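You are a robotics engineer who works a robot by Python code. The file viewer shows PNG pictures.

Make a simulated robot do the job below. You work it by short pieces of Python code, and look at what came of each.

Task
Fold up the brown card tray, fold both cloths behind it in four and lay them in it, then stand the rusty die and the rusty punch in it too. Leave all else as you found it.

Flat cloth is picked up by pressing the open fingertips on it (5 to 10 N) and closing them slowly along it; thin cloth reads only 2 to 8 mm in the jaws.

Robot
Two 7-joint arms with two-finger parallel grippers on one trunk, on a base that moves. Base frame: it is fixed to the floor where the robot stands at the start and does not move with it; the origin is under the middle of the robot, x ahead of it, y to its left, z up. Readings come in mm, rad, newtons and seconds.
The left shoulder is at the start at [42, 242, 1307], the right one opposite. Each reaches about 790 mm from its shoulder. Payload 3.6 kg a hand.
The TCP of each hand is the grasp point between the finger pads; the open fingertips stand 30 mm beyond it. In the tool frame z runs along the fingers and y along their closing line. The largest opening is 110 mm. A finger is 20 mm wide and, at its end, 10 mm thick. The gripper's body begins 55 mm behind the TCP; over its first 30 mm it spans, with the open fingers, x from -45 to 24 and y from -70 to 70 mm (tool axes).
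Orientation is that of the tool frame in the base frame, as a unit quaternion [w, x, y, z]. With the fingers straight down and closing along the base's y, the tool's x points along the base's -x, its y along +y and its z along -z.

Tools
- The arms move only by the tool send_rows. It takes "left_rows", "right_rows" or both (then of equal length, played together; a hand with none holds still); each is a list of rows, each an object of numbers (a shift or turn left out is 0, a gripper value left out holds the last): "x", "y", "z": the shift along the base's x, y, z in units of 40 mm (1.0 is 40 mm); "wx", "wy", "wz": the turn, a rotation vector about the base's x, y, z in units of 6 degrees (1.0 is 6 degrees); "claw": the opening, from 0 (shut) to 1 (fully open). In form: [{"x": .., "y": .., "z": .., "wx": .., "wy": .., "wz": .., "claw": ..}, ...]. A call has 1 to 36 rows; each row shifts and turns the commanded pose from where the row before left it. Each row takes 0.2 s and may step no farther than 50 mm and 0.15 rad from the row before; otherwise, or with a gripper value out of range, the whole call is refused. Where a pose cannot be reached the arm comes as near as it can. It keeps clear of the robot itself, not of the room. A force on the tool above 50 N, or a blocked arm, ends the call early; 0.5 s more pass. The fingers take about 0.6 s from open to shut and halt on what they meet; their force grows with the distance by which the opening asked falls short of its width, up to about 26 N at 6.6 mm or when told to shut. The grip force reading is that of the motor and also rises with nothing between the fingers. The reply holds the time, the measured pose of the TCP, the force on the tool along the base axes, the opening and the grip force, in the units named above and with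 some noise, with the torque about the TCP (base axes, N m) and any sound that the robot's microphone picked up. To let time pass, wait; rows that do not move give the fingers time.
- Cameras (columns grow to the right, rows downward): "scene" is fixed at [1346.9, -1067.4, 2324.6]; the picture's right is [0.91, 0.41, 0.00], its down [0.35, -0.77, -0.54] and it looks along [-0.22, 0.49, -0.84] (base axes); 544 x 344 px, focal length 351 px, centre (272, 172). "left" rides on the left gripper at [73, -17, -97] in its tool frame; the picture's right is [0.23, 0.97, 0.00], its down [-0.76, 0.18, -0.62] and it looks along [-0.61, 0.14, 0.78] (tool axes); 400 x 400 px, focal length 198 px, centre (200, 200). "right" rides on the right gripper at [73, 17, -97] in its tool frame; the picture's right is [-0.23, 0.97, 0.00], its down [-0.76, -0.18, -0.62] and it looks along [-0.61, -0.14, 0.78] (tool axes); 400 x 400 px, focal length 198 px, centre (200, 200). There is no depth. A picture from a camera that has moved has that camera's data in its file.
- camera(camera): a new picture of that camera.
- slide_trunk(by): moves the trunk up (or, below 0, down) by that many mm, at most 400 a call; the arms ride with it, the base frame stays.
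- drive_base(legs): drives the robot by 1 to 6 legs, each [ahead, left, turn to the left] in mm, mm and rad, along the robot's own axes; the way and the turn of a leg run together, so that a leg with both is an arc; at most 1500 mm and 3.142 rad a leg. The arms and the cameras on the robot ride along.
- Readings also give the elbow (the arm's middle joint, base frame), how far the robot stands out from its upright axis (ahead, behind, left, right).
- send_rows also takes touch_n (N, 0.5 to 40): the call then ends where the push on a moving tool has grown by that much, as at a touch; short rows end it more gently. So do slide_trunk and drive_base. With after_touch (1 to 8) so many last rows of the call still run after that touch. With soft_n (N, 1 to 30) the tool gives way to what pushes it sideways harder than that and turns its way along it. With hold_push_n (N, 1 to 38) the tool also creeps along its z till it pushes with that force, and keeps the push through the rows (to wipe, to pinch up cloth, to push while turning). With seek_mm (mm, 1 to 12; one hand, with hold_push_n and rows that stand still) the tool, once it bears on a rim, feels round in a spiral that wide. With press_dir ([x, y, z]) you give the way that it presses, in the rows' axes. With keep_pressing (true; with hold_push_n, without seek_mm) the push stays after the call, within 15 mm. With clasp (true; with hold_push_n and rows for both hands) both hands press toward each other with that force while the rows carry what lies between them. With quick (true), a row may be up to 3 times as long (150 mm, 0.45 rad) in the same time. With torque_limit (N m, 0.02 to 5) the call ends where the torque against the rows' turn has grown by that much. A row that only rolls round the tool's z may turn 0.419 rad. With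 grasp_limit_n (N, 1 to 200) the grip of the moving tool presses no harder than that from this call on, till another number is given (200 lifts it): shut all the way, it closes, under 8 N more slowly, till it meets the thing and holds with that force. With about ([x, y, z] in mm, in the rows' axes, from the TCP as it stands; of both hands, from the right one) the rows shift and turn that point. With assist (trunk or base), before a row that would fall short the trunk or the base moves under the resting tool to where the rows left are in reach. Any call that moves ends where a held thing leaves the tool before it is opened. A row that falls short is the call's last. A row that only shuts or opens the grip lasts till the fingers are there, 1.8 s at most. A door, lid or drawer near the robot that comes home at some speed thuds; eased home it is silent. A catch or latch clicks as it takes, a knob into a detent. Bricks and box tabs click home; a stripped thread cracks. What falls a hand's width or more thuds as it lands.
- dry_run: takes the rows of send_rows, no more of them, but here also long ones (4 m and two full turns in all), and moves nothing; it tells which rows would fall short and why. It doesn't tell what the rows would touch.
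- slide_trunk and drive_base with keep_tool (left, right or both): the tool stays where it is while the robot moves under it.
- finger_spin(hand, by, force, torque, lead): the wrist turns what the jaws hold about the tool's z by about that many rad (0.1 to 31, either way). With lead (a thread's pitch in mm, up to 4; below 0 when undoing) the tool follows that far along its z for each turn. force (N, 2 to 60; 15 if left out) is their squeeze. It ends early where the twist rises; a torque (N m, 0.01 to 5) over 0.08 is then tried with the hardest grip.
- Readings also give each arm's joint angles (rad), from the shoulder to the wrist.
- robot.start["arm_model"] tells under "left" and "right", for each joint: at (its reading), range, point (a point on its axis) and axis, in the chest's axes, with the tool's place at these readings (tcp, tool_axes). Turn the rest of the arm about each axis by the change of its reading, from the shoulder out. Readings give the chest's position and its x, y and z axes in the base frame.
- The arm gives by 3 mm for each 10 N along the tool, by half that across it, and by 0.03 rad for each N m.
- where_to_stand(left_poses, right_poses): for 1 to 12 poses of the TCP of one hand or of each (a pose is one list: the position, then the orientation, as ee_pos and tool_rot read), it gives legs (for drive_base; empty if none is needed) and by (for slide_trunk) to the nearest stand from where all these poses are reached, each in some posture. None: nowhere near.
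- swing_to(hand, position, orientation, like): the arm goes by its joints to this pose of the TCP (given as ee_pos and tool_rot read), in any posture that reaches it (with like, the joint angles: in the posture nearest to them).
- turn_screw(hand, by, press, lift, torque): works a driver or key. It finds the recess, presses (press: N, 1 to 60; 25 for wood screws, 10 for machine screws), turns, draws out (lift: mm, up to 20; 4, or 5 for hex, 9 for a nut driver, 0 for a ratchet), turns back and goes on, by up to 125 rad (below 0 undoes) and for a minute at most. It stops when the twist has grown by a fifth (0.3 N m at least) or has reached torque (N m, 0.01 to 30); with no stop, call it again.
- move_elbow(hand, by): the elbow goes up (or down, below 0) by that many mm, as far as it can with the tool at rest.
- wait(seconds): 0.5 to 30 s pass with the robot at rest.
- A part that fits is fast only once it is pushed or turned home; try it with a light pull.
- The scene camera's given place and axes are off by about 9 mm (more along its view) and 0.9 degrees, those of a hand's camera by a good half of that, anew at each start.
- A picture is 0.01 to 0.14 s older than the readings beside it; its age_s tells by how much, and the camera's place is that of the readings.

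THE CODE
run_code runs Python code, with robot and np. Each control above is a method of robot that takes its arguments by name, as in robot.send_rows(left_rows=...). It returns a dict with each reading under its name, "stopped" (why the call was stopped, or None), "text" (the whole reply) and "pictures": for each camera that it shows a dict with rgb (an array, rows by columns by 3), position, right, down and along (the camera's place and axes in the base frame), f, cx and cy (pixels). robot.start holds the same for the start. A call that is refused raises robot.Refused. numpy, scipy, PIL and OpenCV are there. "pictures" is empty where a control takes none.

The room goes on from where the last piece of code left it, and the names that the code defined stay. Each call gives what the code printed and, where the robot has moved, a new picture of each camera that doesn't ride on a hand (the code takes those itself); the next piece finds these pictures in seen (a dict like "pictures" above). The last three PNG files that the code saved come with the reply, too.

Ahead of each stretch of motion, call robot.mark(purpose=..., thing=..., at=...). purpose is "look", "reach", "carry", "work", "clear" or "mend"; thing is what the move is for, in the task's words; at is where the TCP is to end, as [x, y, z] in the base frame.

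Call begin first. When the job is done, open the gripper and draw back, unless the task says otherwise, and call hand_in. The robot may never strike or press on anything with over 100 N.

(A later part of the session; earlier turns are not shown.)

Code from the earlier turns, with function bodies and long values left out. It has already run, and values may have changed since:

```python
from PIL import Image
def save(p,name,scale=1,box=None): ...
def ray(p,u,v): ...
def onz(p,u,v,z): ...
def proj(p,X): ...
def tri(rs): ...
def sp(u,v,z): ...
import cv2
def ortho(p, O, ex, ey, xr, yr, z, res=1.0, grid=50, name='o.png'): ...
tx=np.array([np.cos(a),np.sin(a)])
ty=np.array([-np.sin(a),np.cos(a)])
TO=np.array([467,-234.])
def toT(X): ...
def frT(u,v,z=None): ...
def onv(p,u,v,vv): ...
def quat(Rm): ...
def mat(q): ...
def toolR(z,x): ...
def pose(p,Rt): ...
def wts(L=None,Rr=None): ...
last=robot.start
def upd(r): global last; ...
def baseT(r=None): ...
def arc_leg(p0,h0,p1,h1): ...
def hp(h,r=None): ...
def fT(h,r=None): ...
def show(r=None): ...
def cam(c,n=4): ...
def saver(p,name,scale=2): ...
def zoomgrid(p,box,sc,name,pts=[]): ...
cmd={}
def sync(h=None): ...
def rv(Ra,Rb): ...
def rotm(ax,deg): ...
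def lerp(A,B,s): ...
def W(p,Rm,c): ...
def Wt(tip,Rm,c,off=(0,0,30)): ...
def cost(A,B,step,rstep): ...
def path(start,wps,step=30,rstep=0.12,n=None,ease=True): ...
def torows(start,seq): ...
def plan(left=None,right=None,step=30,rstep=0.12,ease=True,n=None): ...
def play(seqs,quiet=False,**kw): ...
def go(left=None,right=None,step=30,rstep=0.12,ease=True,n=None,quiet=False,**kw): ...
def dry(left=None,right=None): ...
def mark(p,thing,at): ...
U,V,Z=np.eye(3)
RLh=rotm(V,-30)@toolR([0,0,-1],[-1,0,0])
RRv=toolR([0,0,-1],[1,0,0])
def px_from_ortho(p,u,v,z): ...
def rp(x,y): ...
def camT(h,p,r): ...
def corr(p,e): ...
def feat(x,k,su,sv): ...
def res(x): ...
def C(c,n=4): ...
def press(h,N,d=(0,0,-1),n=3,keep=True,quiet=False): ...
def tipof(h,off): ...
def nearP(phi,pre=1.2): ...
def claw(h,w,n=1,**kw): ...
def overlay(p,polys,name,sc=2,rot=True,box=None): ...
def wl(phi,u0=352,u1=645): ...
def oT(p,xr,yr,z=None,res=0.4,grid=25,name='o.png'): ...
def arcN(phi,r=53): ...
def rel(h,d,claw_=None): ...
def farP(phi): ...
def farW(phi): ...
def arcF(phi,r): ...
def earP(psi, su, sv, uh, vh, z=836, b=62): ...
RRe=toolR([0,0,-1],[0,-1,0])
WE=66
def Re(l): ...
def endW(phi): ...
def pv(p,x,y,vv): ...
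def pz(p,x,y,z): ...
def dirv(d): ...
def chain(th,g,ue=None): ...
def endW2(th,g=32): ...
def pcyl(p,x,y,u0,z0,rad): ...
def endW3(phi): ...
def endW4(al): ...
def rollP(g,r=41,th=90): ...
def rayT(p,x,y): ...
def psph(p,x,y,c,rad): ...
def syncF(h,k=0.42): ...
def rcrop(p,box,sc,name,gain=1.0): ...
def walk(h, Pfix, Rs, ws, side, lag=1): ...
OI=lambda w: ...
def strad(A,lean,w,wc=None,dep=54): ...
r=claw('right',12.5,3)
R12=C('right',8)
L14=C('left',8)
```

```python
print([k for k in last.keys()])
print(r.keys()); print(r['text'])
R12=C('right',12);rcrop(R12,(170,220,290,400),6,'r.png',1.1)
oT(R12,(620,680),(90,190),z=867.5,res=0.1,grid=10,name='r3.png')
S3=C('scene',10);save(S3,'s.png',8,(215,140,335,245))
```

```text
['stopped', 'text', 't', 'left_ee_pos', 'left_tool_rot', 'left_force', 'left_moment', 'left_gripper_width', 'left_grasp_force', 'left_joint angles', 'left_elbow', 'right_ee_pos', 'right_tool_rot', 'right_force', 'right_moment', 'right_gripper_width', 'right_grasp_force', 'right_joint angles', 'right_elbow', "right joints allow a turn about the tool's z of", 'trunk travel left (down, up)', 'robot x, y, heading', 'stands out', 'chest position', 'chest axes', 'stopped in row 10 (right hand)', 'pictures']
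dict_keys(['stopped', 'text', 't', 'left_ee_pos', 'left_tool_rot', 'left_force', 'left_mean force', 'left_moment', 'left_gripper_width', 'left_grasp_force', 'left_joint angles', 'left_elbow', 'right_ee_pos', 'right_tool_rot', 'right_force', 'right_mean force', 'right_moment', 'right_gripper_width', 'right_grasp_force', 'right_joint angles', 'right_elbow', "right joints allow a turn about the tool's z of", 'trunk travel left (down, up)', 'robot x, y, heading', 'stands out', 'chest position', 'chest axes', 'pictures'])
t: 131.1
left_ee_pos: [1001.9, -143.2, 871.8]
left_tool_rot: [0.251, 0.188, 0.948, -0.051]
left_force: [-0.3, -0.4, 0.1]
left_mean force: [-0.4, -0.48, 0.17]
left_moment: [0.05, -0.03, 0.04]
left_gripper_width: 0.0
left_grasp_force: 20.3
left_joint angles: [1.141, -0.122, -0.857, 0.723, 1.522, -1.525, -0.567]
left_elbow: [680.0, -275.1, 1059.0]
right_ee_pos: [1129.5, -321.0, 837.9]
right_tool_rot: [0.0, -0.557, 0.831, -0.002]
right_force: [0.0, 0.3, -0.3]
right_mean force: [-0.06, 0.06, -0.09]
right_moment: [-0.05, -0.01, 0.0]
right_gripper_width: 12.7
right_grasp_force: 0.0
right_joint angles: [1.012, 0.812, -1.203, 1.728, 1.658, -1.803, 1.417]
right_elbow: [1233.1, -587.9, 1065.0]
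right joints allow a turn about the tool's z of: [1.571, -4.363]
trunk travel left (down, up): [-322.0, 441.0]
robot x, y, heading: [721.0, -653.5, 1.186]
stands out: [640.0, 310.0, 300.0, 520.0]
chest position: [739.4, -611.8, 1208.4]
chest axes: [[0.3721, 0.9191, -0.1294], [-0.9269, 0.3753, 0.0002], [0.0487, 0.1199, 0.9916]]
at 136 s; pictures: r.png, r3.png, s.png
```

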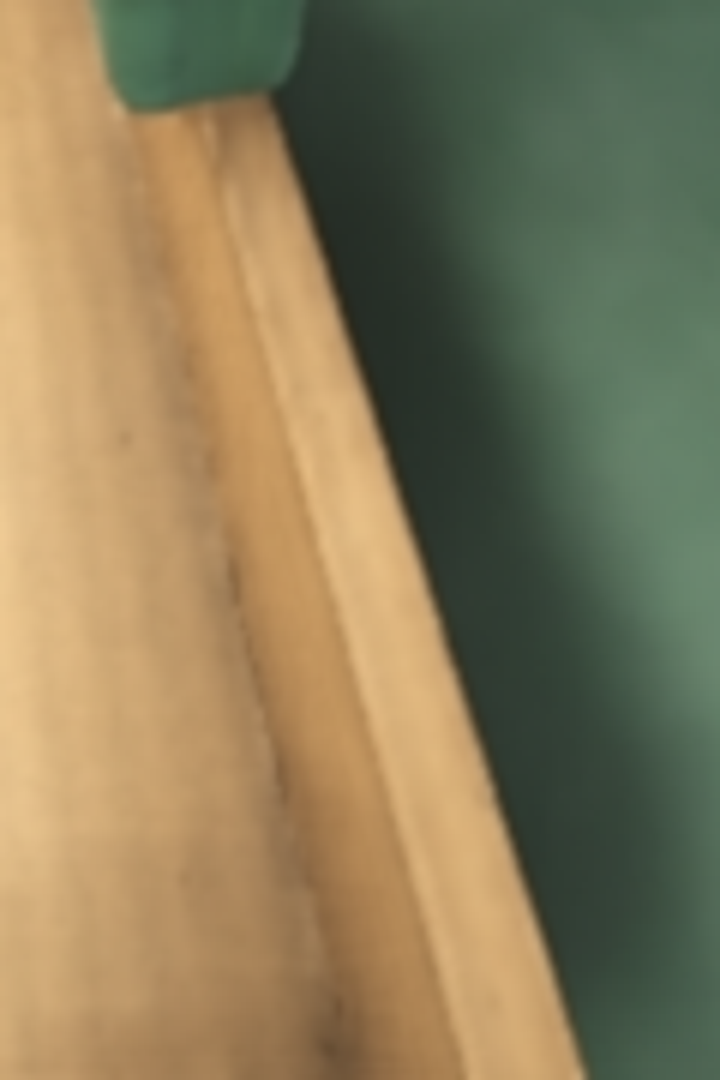

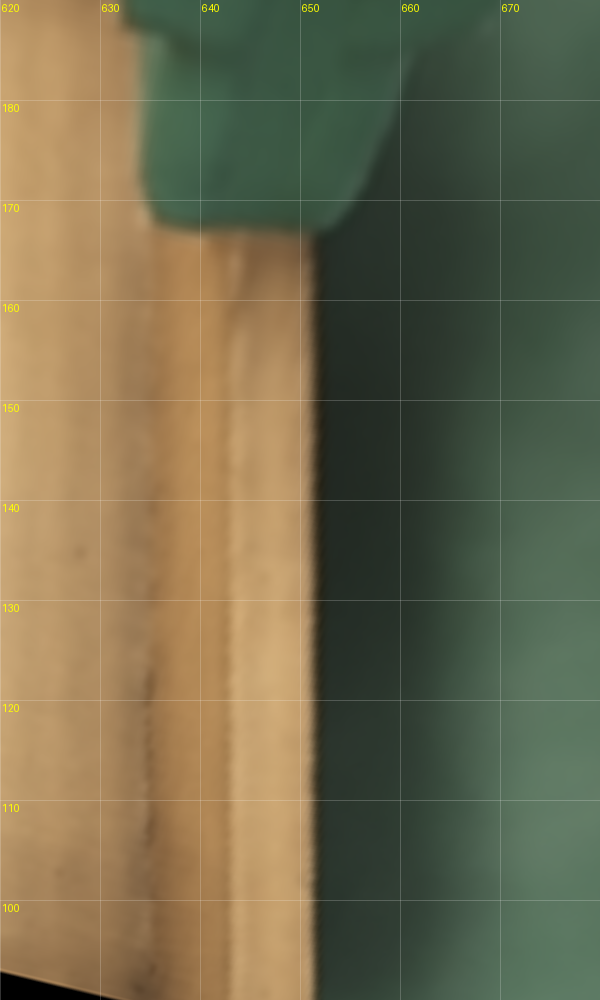

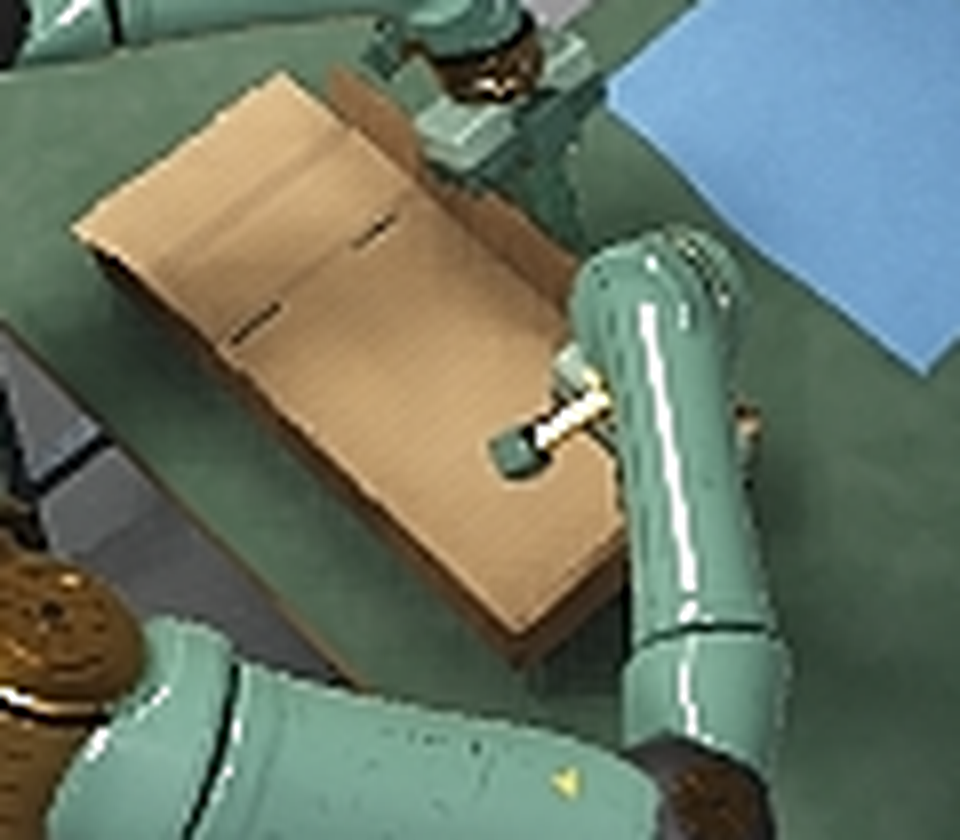

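```python
LOG=[]
def upd(r):
    global last
    last=r;LOG.append(r['text']);return r
go(right=[Wt((643,173,872),Re(-10),0),Wt((643,173,871),Re(-24),0)],step=10,rstep=0.1,quiet=True)
go(right=[Wt((643,173,866),Re(-24),0)],step=2,ease=False,quiet=True)
show()
r=press('right',25,n=8,keep=False)
print(r['text'][-600:])
R12=C('right',8);saver(R12,'r.png')
L14=C('left',8);rcrop(L14,(220,150,370,240),8,'l.png',1.2)
```

```text
t 138.3 stopped None base [ 395. -291.] 90.4 chest [ 396. -246. 1208.]
  left tcp [460.  287.6 871.4] tip [474.9 287.6 845.4] z [ 0.5  -0.   -0.87] x [-0.87  0.   -0.5 ] F [-0.1 -0.9  0.2] w 0.0 gf 20.6
  right tcp [630.4 172.1 893.4] tip [642.6 172.  866. ] z [ 0.41 -0.   -0.91] x [-0. -1.  0.] F [ 0.5 -1.2  2.2] w 0.0 gf 20.5
  > right joints allow a turn about the tool's z of: [1.047, -5.236]
t 140.0 stopped None base [ 395. -291.] 90.4 chest [ 395. -247. 1208.]
  left tcp [460.  286.7 871.5] tip [474.9 286.8 845.5] z [ 0.5   0.   -0.87] x [-0.87  0.   -0.5 ] F [ 0.8  0.5 -1. ] w 0.0 gf 20.8
  right tcp [630.1 172.3 892.2] tip [642.7 172.3 864.9] z [ 0.42 -0.   -0.91] x [-0. -1. -0.] F [ 3.  -3.4 24.3] w 0.0 gf 20.2
  > right joints allow a turn about the tool's z of: [1.047, -5.061]
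-0.178]
right_force: [1.5, -4.3, 24.3]
right_mean force: [1.4, -3.71, 21.61]
right_moment: [-0.29, -0.3, -0.01]
right_gripper_width: 0.0
right_grasp_force: 20.2
right_joint angles: [1.335, 0.635, -1.539, 1.745, 1.916, -2.314, 1.974]
right_elbow: [1214.1, -512.1, 1111.1]
right joints allow a turn about the tool's z of: [1.047, -5.061]
trunk travel left (down, up): [-322.0, 441.0]
robot x, y, heading: [721.0, -653.5, 1.186]
stands out: [640.0, 310.0, 300.0, 470.0]
chest position: [738.3, -613.2, 1208.5]
chest axes: [[0.3723, 0.9193, -0.1277], [-0.9269, 0.3753, -0.0004], [0.0476, 0.1185, 0.9918]]
at 140 s; pictures: scene, r.png, l.png
```

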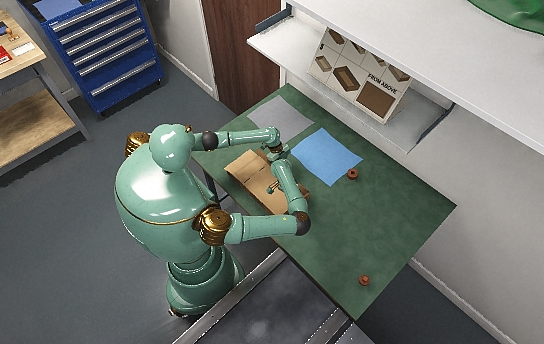

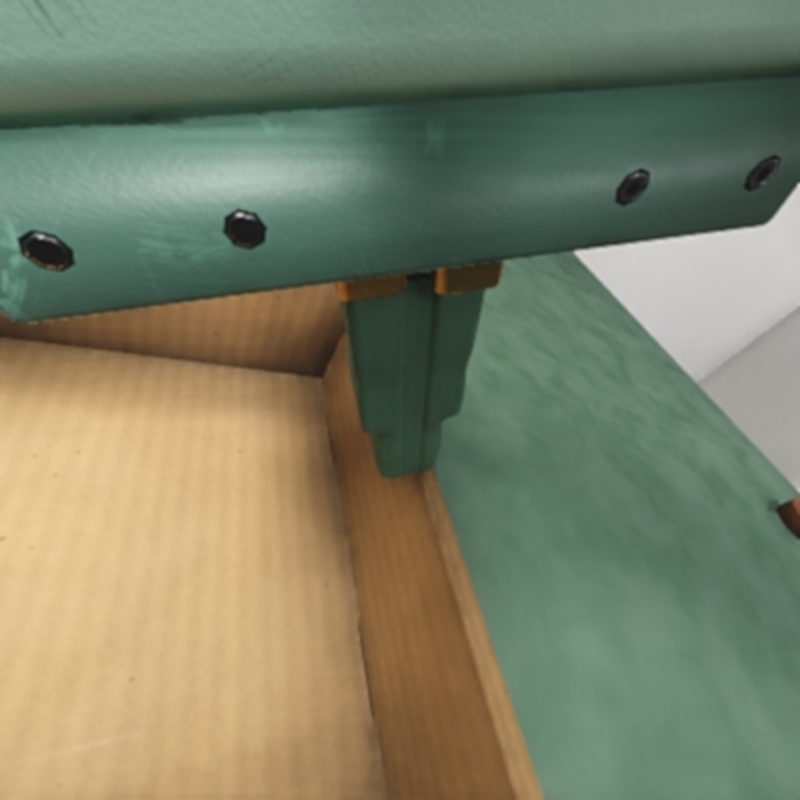

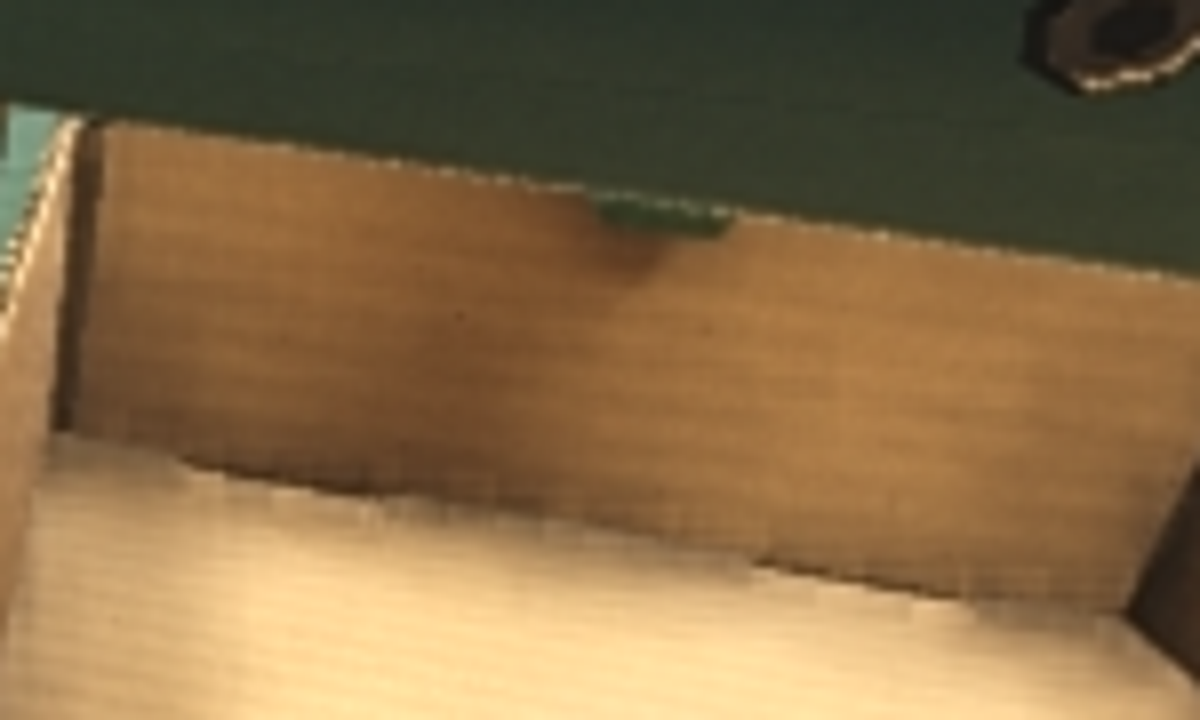

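```python
syncF('right')
mark('work','brown card tray right inner wall',(644,172,838))
go(right=[Wt((643,173,874),Re(-22),0),Wt((645,173,878),Re(-8),26),Wt((646,173,872),Re(-6),28)],step=10,rstep=0.1,quiet=True)
sync('right')
A=np.array([651.5,173,863.5])
go(right=[Wt((646,173,850),Re(-5),28),Wt((648,173,809),Re(-5),28)],step=15,quiet=True)
c=cmd['right']
q=strad(A,-5,9.5,0,55)
play({'right':[lerp(c,(q[0],q[1],16.),0.5),(q[0],q[1],10.),q,q,q]})
print(last['text'][-300:])
R12=C('right',8);rcrop(R12,(180,250,280,400),6,'r.png',1.2)
L14=C('left',8);rcrop(L14,(220,150,370,240),8,'l.png',1.2)
def sounds(n=10):
    for t in LOG[-n:]:
        for ln in t.split('\n'):
            if any(k in ln.lower() for k in ('click','sound','heard','thud','crack','snap')): print('SOUND',t.split('\n')[0],ln)
sounds(50)
```

```text
t 144.8 stopped None base [ 395. -291.] 90.4 chest [ 396. -245. 1208.]
  left tcp [459.9 287.8 871.2] tip [474.7 287.8 845.1] z [ 0.5  -0.   -0.87] x [-0.87 -0.   -0.5 ] F [ 0.2 -0.9  0.2] w 0.0 gf 21.2
  right tcp [647.7 172.3 839.7] tip [649.2 172.3 809.7] z [ 0.05 -0.   -1.  ] x [ 0. -1.  0.] F [-1.9  0.1  3.7] w 10.4 gf 25.0
  > right joints allow a turn about the tool's z of: [1.396, -4.363]
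   err right [-1.3 -0.7  1.5] [-0.   2.1  0. ]
bout the tool's z of: [1.396, -4.363]
trunk travel left (down, up): [-322.0, 442.0]
robot x, y, heading: [721.0, -653.5, 1.186]
stands out: [640.0, 310.0, 300.0, 520.0]
chest position: [739.2, -611.8, 1208.0]
chest axes: [[0.372, 0.9192, -0.1292], [-0.9269, 0.3752, 0.0001], [0.0485, 0.1197, 0.9916]]
at 145 s; pictures: scene, r.png, l.png
```

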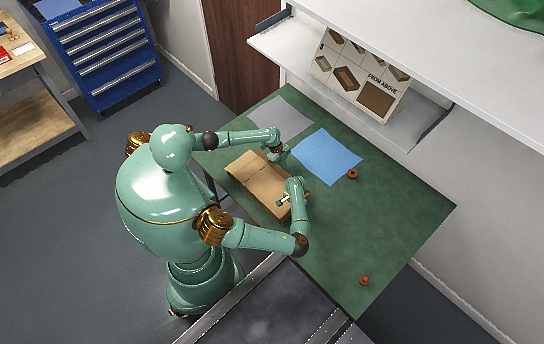

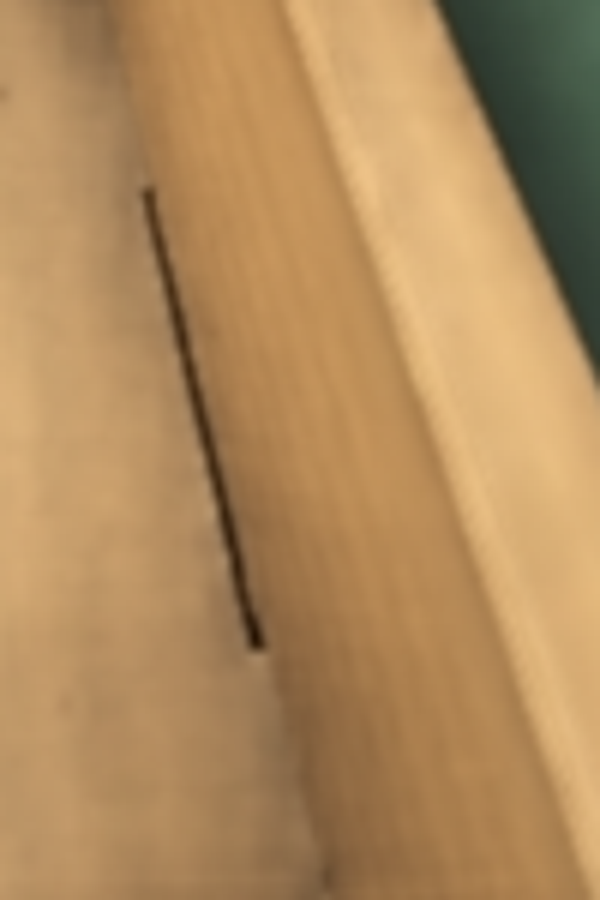

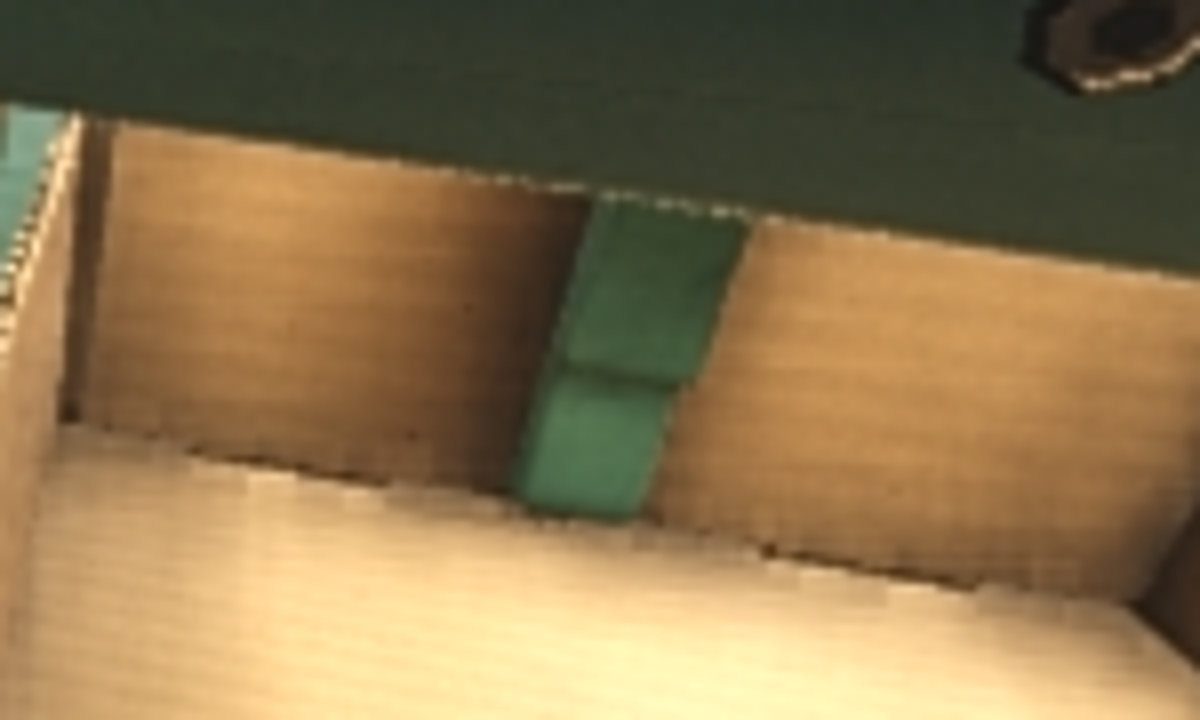

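```python
def cam(c,n=4):
    ps=[]
    for i in range(n):
        r=robot.camera(camera=c);LOG.append(r['text']);ps.append(r['pictures'][c])
    p=dict(ps[-1]);p['rgb']=np.mean([q['rgb'].astype(float) for q in ps],0);return p
L15=C('left',30);print(LOG[-1])
def onplane_u(p,u0,vr,zr,res,name,gain=1.0):
    vs=np.arange(vr[1],vr[0],-res);zs=np.arange(zr[1],zr[0],-res);Vv,Zz=np.meshgrid(vs,zs)
    Wd=np.stack([TO[0]+u0*tx[0]+Vv*ty[0],TO[1]+u0*tx[1]+Vv*ty[1],Zz],-1)
    d=Wd-p['position'];zz=d@p['along']
    u=p['cx']+p['f']*(d@p['right'])/zz-0.5;v=p['cy']+p['f']*(d@p['down'])/zz-0.5
    im=cv2.remap(np.asarray(p['rgb']).astype(np.float32),u.astype(np.float32),v.astype(np.float32),cv2.INTER_CUBIC)
    if name: Image.fromarray(np.clip(im*gain,0,255).astype(np.uint8)).save(name)
    return im,vs,zs
im,vs,zs=onplane_u(L15,645,(70,285),(790,830),0.2,'l.png',1.3)
g=im.mean(2)
for nm,lo,hi in [('tab far',212,238),('between',188,202),('tab near',110,135),('side',88,100),('side far',248,262)]:
    m=(vs>lo)&(vs<hi);prof=g[:,m].mean(1);print(nm,[int(prof[np.argmin(abs(zs-z))]) for z in np.arange(812,797,-1)])
```

```text
taken
tab far [77, 76, 74, 72, 71, 69, 58, 53, 84, 127, 142, 138, 135, 134, 135]
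between [47, 49, 48, 46, 45, 51, 70, 87, 92, 95, 95, 99, 110, 121, 130]
tab near [85, 83, 81, 79, 78, 76, 62, 52, 81, 129, 146, 142, 142, 142, 145]
side [69, 68, 66, 65, 64, 63, 71, 84, 92, 96, 97, 101, 109, 117, 122]
side far [72, 72, 72, 71, 69, 66, 71, 81, 86, 87, 86, 89, 96, 102, 106]
at 145 s; pictures: l.png
```

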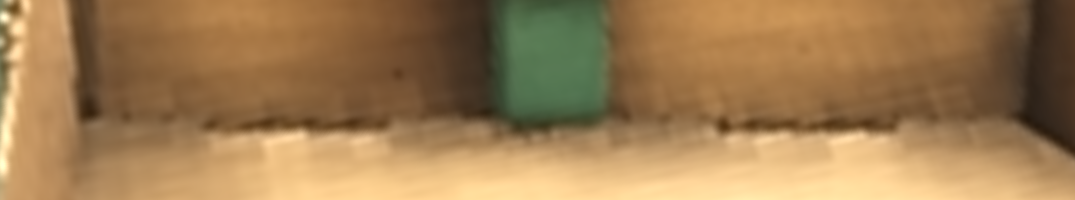

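```python
RRh=rotm(V,22)@RRv;RLv=toolR([0,0,-1],[-1,0,0])
print(RRh[:,2])
claw('right',20,2)
sync('left');cmd['right']=(hp('right')[0],cmd['right'][1],20.)
mark('reach','brown card tray',Wt((522,174,807),RRh,0)[0])
wr=[Wt((648,172,845),Re(-3),20),Wt((644,172,882),Re(0),20),Wt((560,174,885),rotm(Z,-25)@RRh,5),Wt((522,174,850),RRh,0),Wt((522,174,813),RRh,0)]
wl_=[Wt((470,303,850),RLh,0),Wt((400,308,850),rotm(V,-18)@RLv,0),Wt((298,304,838),RLv,0)]
dry(right=wr);dry(left=wl_+[Wt(earP(138,-1,1,360,276),RLv,0),Wt((298,45,838),RLv,0)])
go(left=wl_,right=wr,step=25)
press('right',22)
sounds()
R16=C('right');saver(R16,'r.png');oT(R16,(250,640),(20,330),z=803.5,name='r3.png')
L16=C('left');oT(L16,(200,500),(120,380),name='l3.png')
```

```text
[-0.37460659  0.         -0.92718385]
every row is in reach
every row is in reach
t 150.0 stopped None base [ 395. -291.] 90.4 chest [ 396. -245. 1208.]
  left tcp [297.7 303.6 867.7] tip [297.7 303.7 837.7] z [ 0.    0.01 -1.  ] x [-1. -0. -0.] F [ 0.1 -0.4  0.2] w 0.0 gf 20.3
  right tcp [532.6 174.  840.9] tip [521.2 174.  813.1] z [-0.38 -0.   -0.93] x [ 0.93 -0.   -0.38] F [-0.4  0.6 -0.2] w 0.0 gf 20.6
  > left joints allow a turn about the tool's z of: [2.618, -3.316]
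  > right joints allow a turn about the tool's z of: [3.316, -2.618]
   err left [-0.3 -0.4 -0.3] [ 0.4 -0.   0.1]
   err right [-0.6 -0.   0.1] [-0.1  0.3 -0.1]
t 150.8 stopped None base [ 395. -291.] 90.4 chest [ 395. -247. 1208.]
  left tcp [297.6 302.2 869. ] tip [297.6 302.4 839. ] z [ 0.    0.01 -1.  ] x [-1. -0. -0.] F [ 0.3 -0.2  0.3] w 0.0 gf 20.0
  right tcp [532.4 173.8 835.8] tip [520.8 173.9 808.1] z [-0.38  0.   -0.92] x [ 0.92 -0.   -0.38] F [ 1.1 -2.  22.3] w 0.0 gf 20.9
  > right joints allow a turn about the tool's z of: [3.316, -2.618]
at 151 s; pictures: scene, r.png, r3.png, l3.png
```

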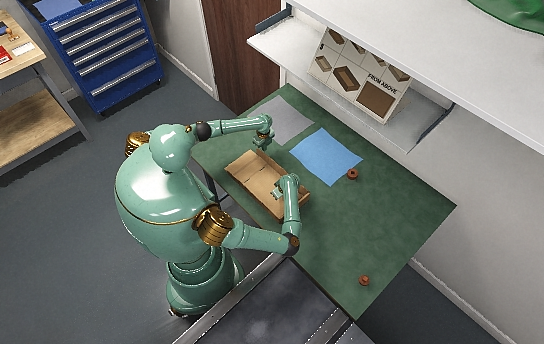

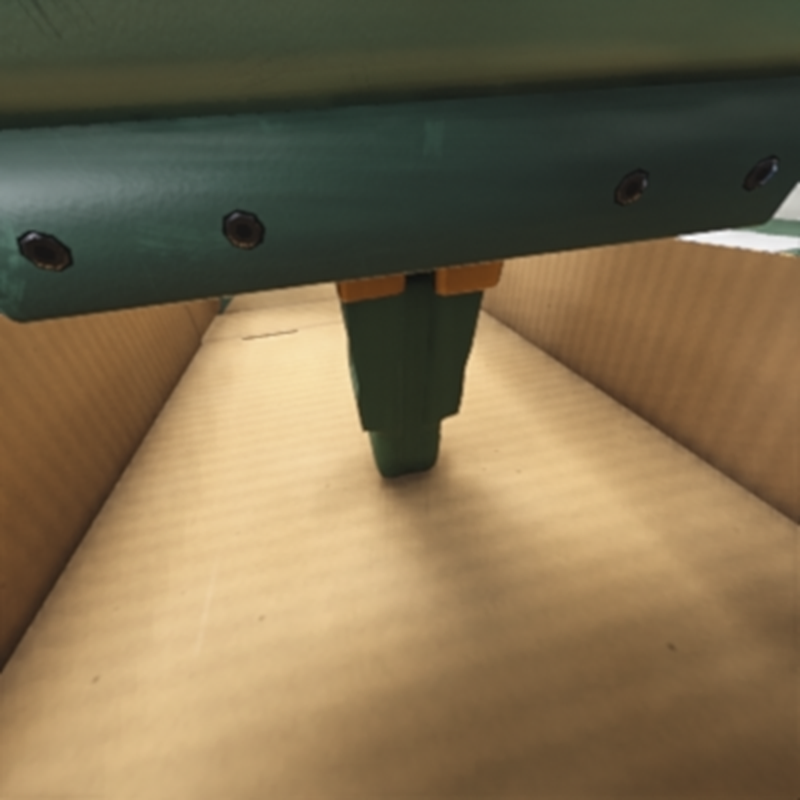

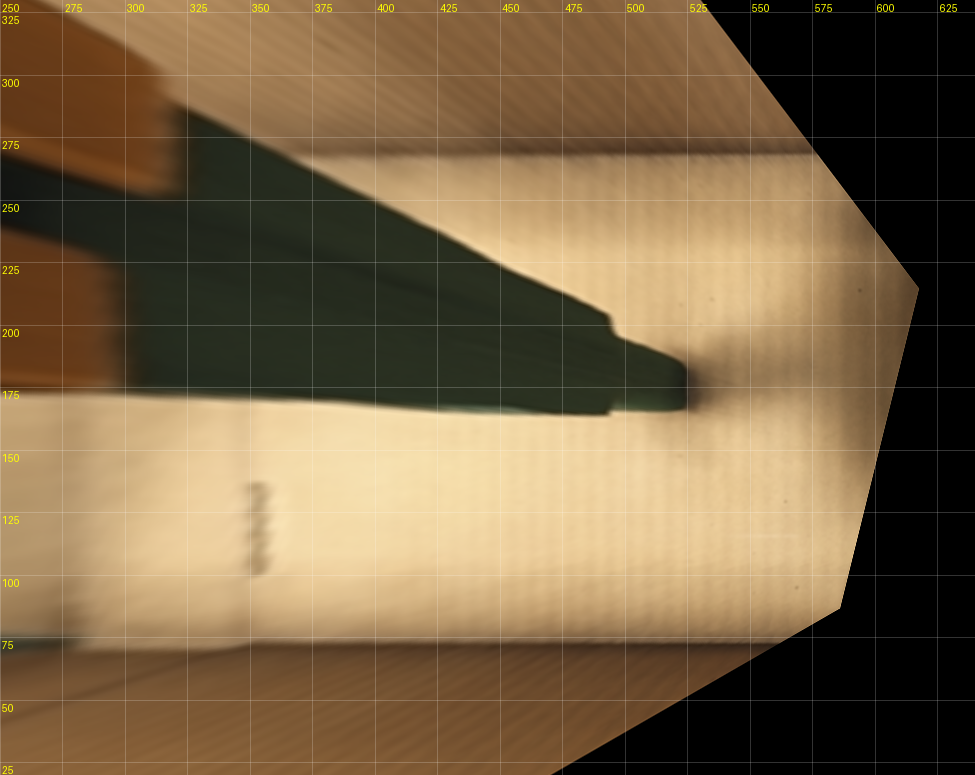

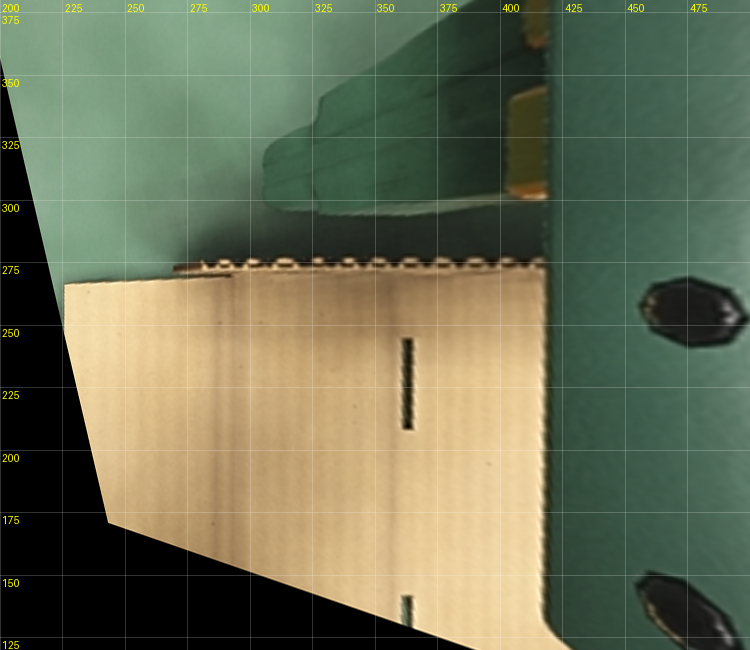

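```python
mark('work','brown card tray far left ear',Wt(earP(160,-1,1,360,274),RLv,0)[0])
go(left=[Wt(earP(f,-1,1,360,274),RLv,0) for f in range(0,127,6)],step=14)
for f in (140,152,164):
    go(left=[Wt(earP(f-6,-1,1,360,274),RLv,0),Wt(earP(f,-1,1,360,274),RLv,0)],step=7,quiet=True)
    F=fT('left');print(f,F.round(1),(hp('left')[0]-cmd['left'][0]).round(1))
    if np.linalg.norm(F[:2])>3: break
L16=C('left');saver(L16,'l.png');oT(L16,(300,520),(150,330),z=861,res=0.25,name='l3.png')
```

```text
t 154.3 stopped None base [ 395. -291.] 90.4 chest [ 395. -247. 1209.]
  left tcp [382.2 213.4 866. ] tip [382.2 213.6 836. ] z [ 0.    0.01 -1.  ] x [-1. -0. -0.] F [-0.7 -0.8  0. ] w 0.0 gf 20.4
  right tcp [532.4 173.8 835.7] tip [520.8 173.9 808. ] z [-0.38  0.   -0.92] x [ 0.92 -0.   -0.38] F [-0.3 -1.6 21.7] w 0.0 gf 20.6
  > left joints allow a turn about the tool's z of: [3.142, -2.793]
   err left [-0.7 -0.6  0. ] [ 0.5 -0.   0.2]
140 [-0.9 -0.  -0.9] [-1.3 -0.8  0.7]
152 [-0.4 -0.5 -0.2] [-0.7 -1.   0.1]
164 [-0.5 -0.3  0.3] [-0.7 -0.4  0.2]
at 157 s; pictures: scene, l.png, l3.png
```

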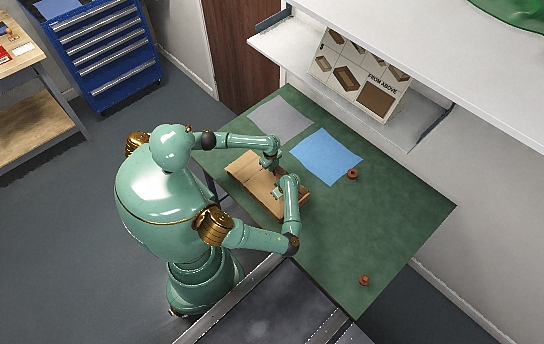

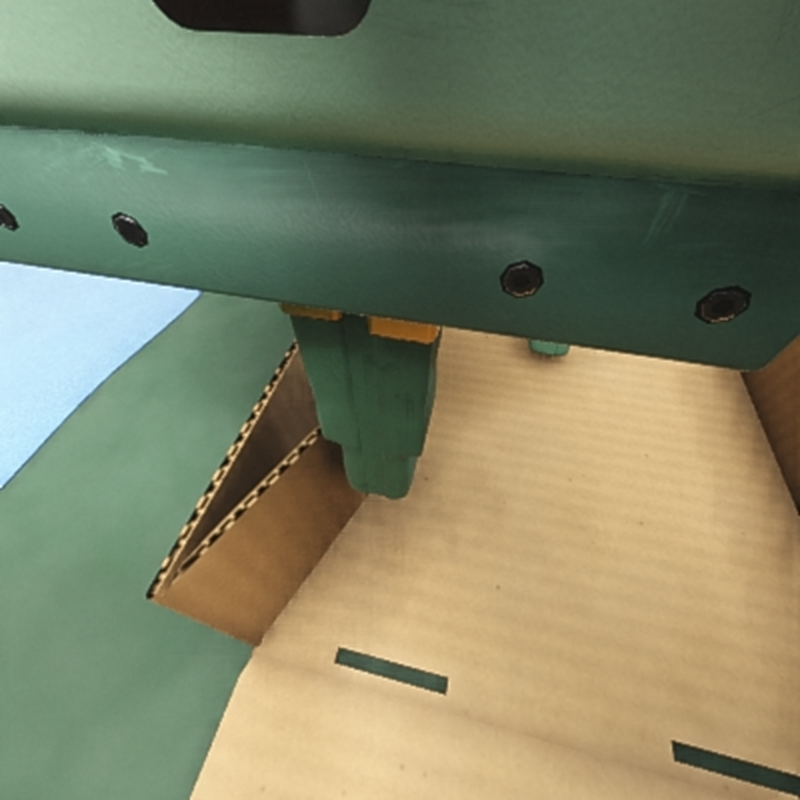

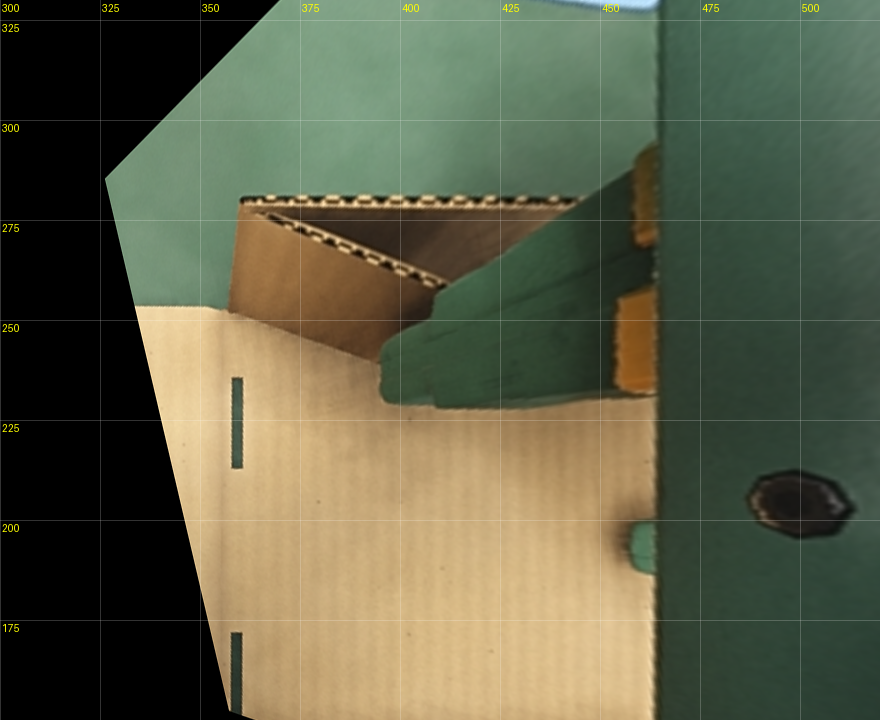

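```python
go(left=[Wt(earP(f,-1,1,360,275),RLv,0) for f in (168,172)],step=7)
mark('work','brown card tray near left ear',Wt(earP(170,-1,-1,360,75),RLv,0)[0])
wp=[Wt(earP(150,-1,1,360,274,z=838),RLv,0),Wt(earP(125,-1,1,360,274,z=844),RLv,0),Wt(earP(98,-1,1,360,274,z=858),RLv,0),Wt(earP(72,-1,1,360,274,z=880),RLv,0),Wt((315,150,885),RLv,0)]
go(left=wp,step=28,quiet=True)
L16=C('left');saver(L16,'l.png');oT(L16,(240,480),(50,330),z=861,res=0.3,name='l3.png')
go(left=[Wt((300,58,880),RLv,0),Wt((298,45,865),RLv,0),Wt((298,45,838),RLv,0)],step=28)
```

```text
t 158.1 stopped None base [ 395. -291.] 90.4 chest [ 396. -247. 1209.]
  left tcp [418.2 250.5 866.6] tip [418.2 250.7 836.6] z [ 0.    0.01 -1.  ] x [-1. -0. -0.] F [-0.3 -0.4  0.1] w 0.0 gf 20.1
  right tcp [532.4 173.8 835.7] tip [520.8 173.9 808. ] z [-0.39  0.   -0.92] x [ 0.92 -0.   -0.39] F [ 0.1 -1.8 21.9] w 0.0 gf 20.4
  > left joints allow a turn about the tool's z of: [2.793, -3.142]
   err left [-1.1 -0.7  0.6] [ 0.4 -0.   0.2]
t 162.3 stopped None base [ 395. -291.] 90.4 chest [ 395. -247. 1208.]
  left tcp [297.4  43.8 868.2] tip [297.4  44.  838.2] z [ 0.    0.01 -1.  ] x [-1. -0. -0.] F [-0.  -0.2  0. ] w 0.0 gf 21.0
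  right tcp [532.4 173.8 835.7] tip [520.8 173.9 808. ] z [-0.38  0.   -0.92] x [ 0.92 -0.   -0.38] F [-0.2 -1.5 21.3] w 0.0 gf 20.5
  > left joints allow a turn about the tool's z of: [3.84, -2.269]
   err left [-0.6 -1.2  0.2] [ 0.5 -0.   0.2]
at 162 s; pictures: scene, l.png, l3.png
```

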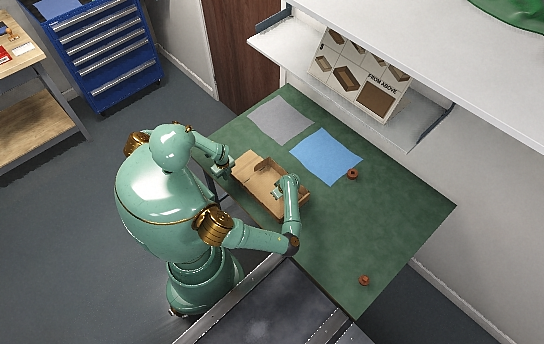

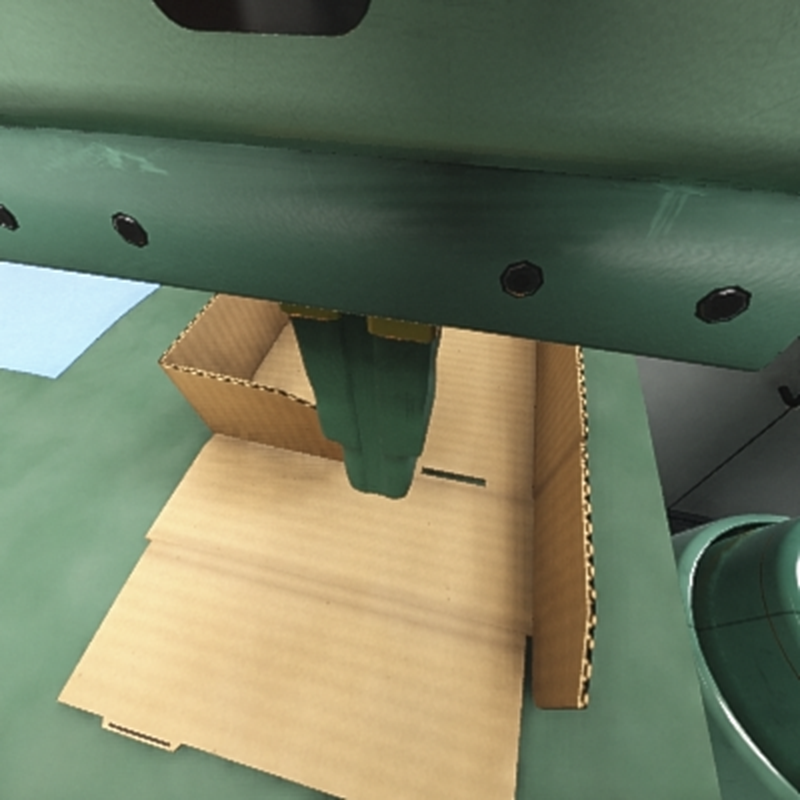

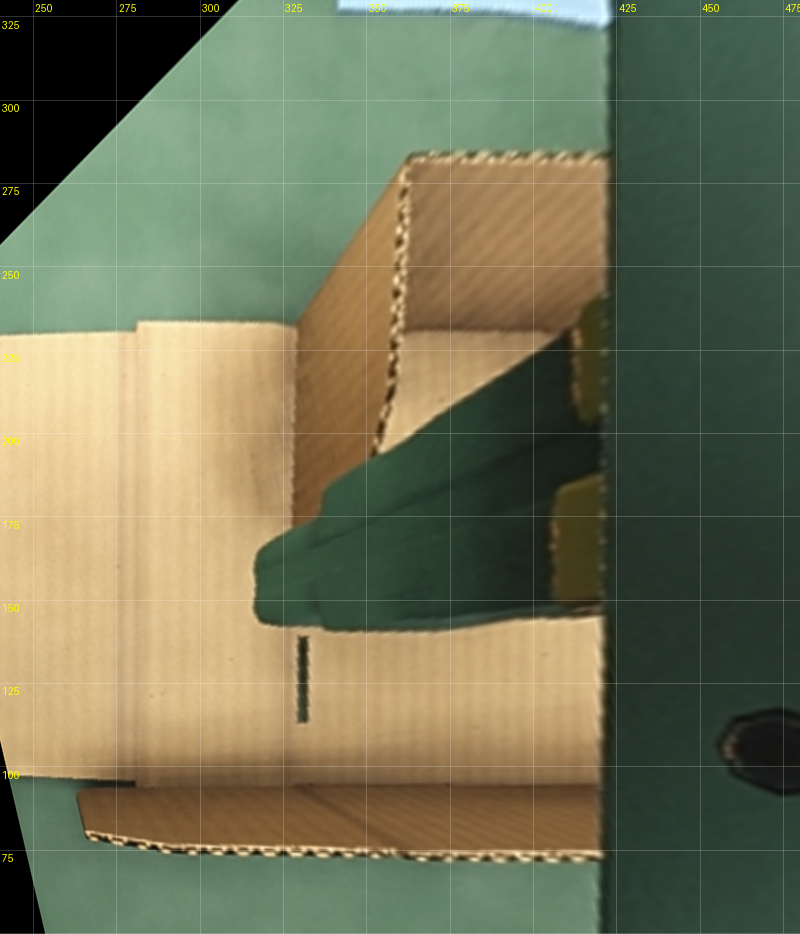

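```python
go(left=[Wt(earP(f,-1,-1,360,76),RLv,0) for f in range(0,169,6)],step=14)
RLe=RRe.copy()
def Le(l): return rotm(V,-l)@RLe     # lean outward (to -u)
OL=(0,WE/2,30)   # outer (left) finger's pad edge
mark('reach','brown card tray left end wall',Wt((225,175,801),Le(2.8),WE,OL)[0])
wp=[Wt(earP(150,-1,-1,360,76,z=838),RLv,0),Wt(earP(125,-1,-1,360,76,z=844),RLv,0),Wt(earP(98,-1,-1,360,76,z=858),RLv,0),Wt(earP(72,-1,-1,360,76,z=880),RLv,0),Wt((285,160,875),rotm(Z,50)@RLv,35),Wt((217,175,845),Le(2.8),WE,OL),Wt((218,175,808),Le(2.8),WE,OL)]
go(left=wp,step=28)
L16=C('left');saver(L16,'l.png');oT(L16,(180,400),(70,300),res=0.25,name='l3.png')
```

```text
t 165.8 stopped None base [ 395. -291.] 90.4 chest [ 395. -247. 1209.]
  left tcp [416.8 103.3 866.9] tip [416.9 103.3 836.9] z [ 0.  0. -1.] x [-1. -0. -0.] F [0.1 0.5 0.3] w 0.0 gf 20.4
  right tcp [532.4 173.8 835.7] tip [520.8 173.9 808. ] z [-0.39  0.   -0.92] x [ 0.92 -0.   -0.39] F [-0.1 -1.4 21.6] w 0.0 gf 20.6
  > left joints allow a turn about the tool's z of: [3.491, -2.443]
   err left [-0.5 -1.1  0.9] [ 0.1 -0.1  0.2]
t 170.4 stopped None base [ 395. -291.] 90.4 chest [ 395. -247. 1208.]
  left tcp [248.6 173.7 839.3] tip [250.  173.8 809.3] z [ 0.05  0.   -1.  ] x [ 0. -1. -0.] F [ 0.3 -0.3  0.4] w 65.9 gf 0.2
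  right tcp [532.4 173.8 835.7] tip [520.8 173.9 808. ] z [-0.38  0.   -0.92] x [ 0.92 -0.   -0.38] F [-0.2 -1.5 21.3] w 0.0 gf 20.7
  > left joints allow a turn about the tool's z of: [4.538, -1.396]
   err left [-0.9 -1.3 -0.3] [0.1 0.1 0.2]
at 170 s; pictures: scene, l.png, l3.png
```

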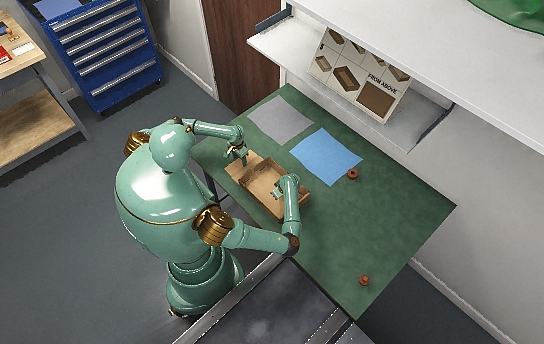

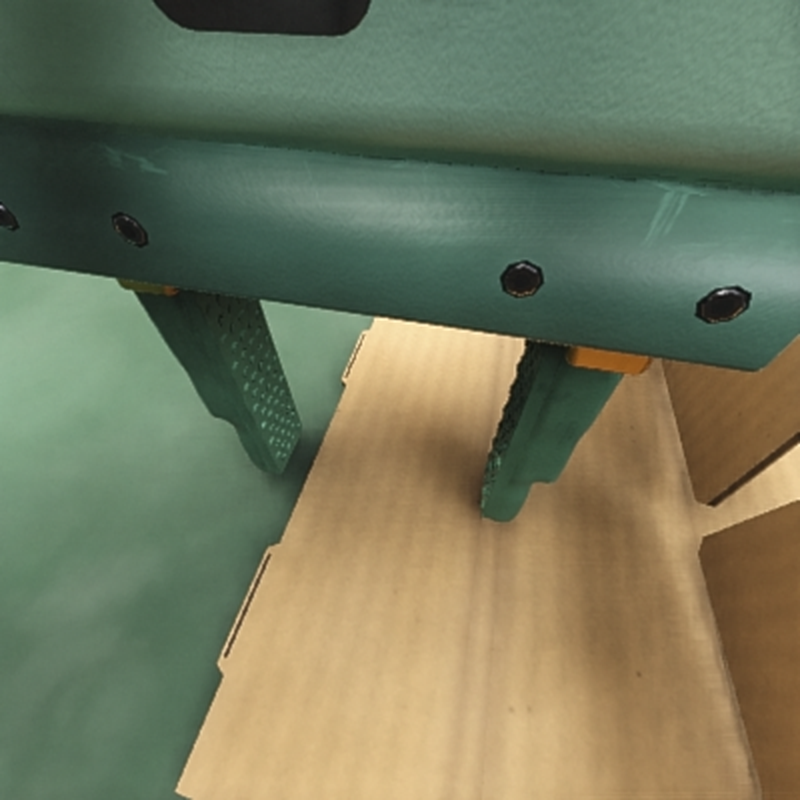

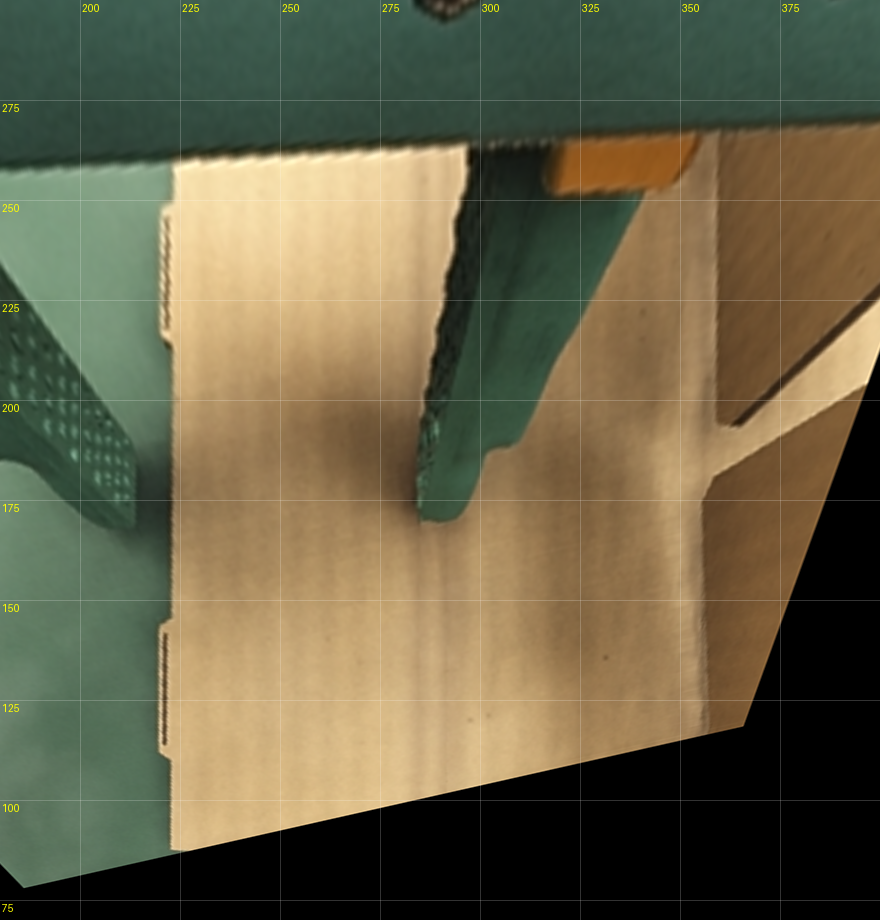

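```python
WL=100;OL=(0,WL/2,30);VL=179
go(left=[Wt((218,VL,805),Le(1.4),WL,OL)],step=8,n=4,quiet=True)
go(left=[Wt((218,VL,794),Le(1.4),WL,OL)],step=1.5,ease=False,touch_n=2.5)
Pt=tipof('left',OL);print(Pt,tipof('left',(0,-WL/2,30)))
ZL=Pt[2]
mark('work','brown card tray left end wall',Wt((357,178,915),Le(10),WE,(0,33,30))[0])
go(left=[Wt((221,VL,ZL-0.5),Le(1.4),WL,OL),Wt((225,VL,ZL-1.6),Le(1.4),WL,OL),Wt((229,VL,ZL-1.6),Le(1.4),WL,OL)],step=3,ease=False)
print(tipof('left',OL))
L16=C('left');saver(L16,'l.png')
```

```text
t 172.9 stopped stopped in row 5 (left hand): the force on the tool changed by as much as was asked; the commanded pose now lies on the row's line, as far along as the tool got base [ 395. -291.] 90.4 chest [ 395. -247. 1208.]
  left tcp [266.4 178.6 833.3] tip [267.1 178.7 803.3] z [ 0.02  0.   -1.  ] x [ 0. -1. -0.] F [-0.  -0.2  0. ] w 100.3 gf 0.2
  right tcp [532.3 173.9 835.7] tip [520.8 174.  808. ] z [-0.38  0.   -0.92] x [ 0.92 -0.   -0.38] F [ 0.1 -1.5 21.4] w 0.0 gf 20.0
  > left joints allow a turn about the tool's z of: [4.538, -1.396]
  > stopped in row 5 (left hand): the force on the tool changed by as much as was asked; the commanded pose now lies on the row's line, as far along as the tool got
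   err left [-0.8 -0.4  8.1] [0.2 0.2 0.2]
[217.06501615 178.51270696 802.25210665] [317.04238102 178.79042426 804.36146336]
t 174.2 stopped None base [ 395. -291.] 90.4 chest [ 395. -247. 1208.]
  left tcp [274.4 178.3 833. ] tip [275.  178.4 803. ] z [ 0.02  0.   -1.  ] x [ 0. -1. -0.] F [-9.2 -0.8  3.8] w 101.1 gf 1.9
  right tcp [532.2 173.8 835.7] tip [520.8 174.  808. ] z [-0.38  0.   -0.92] x [ 0.92 -0.   -0.38] F [ 1.8 -2.  22.1] w 0.0 gf 20.1
  > left joints allow a turn about the tool's z of: [4.538, -1.396]
   err left [-3.8 -0.7  1.1] [0.2 0.3 0.2]
[225.02027247 178.28156884 802.03425279]
at 174 s; pictures: scene, l.png
```

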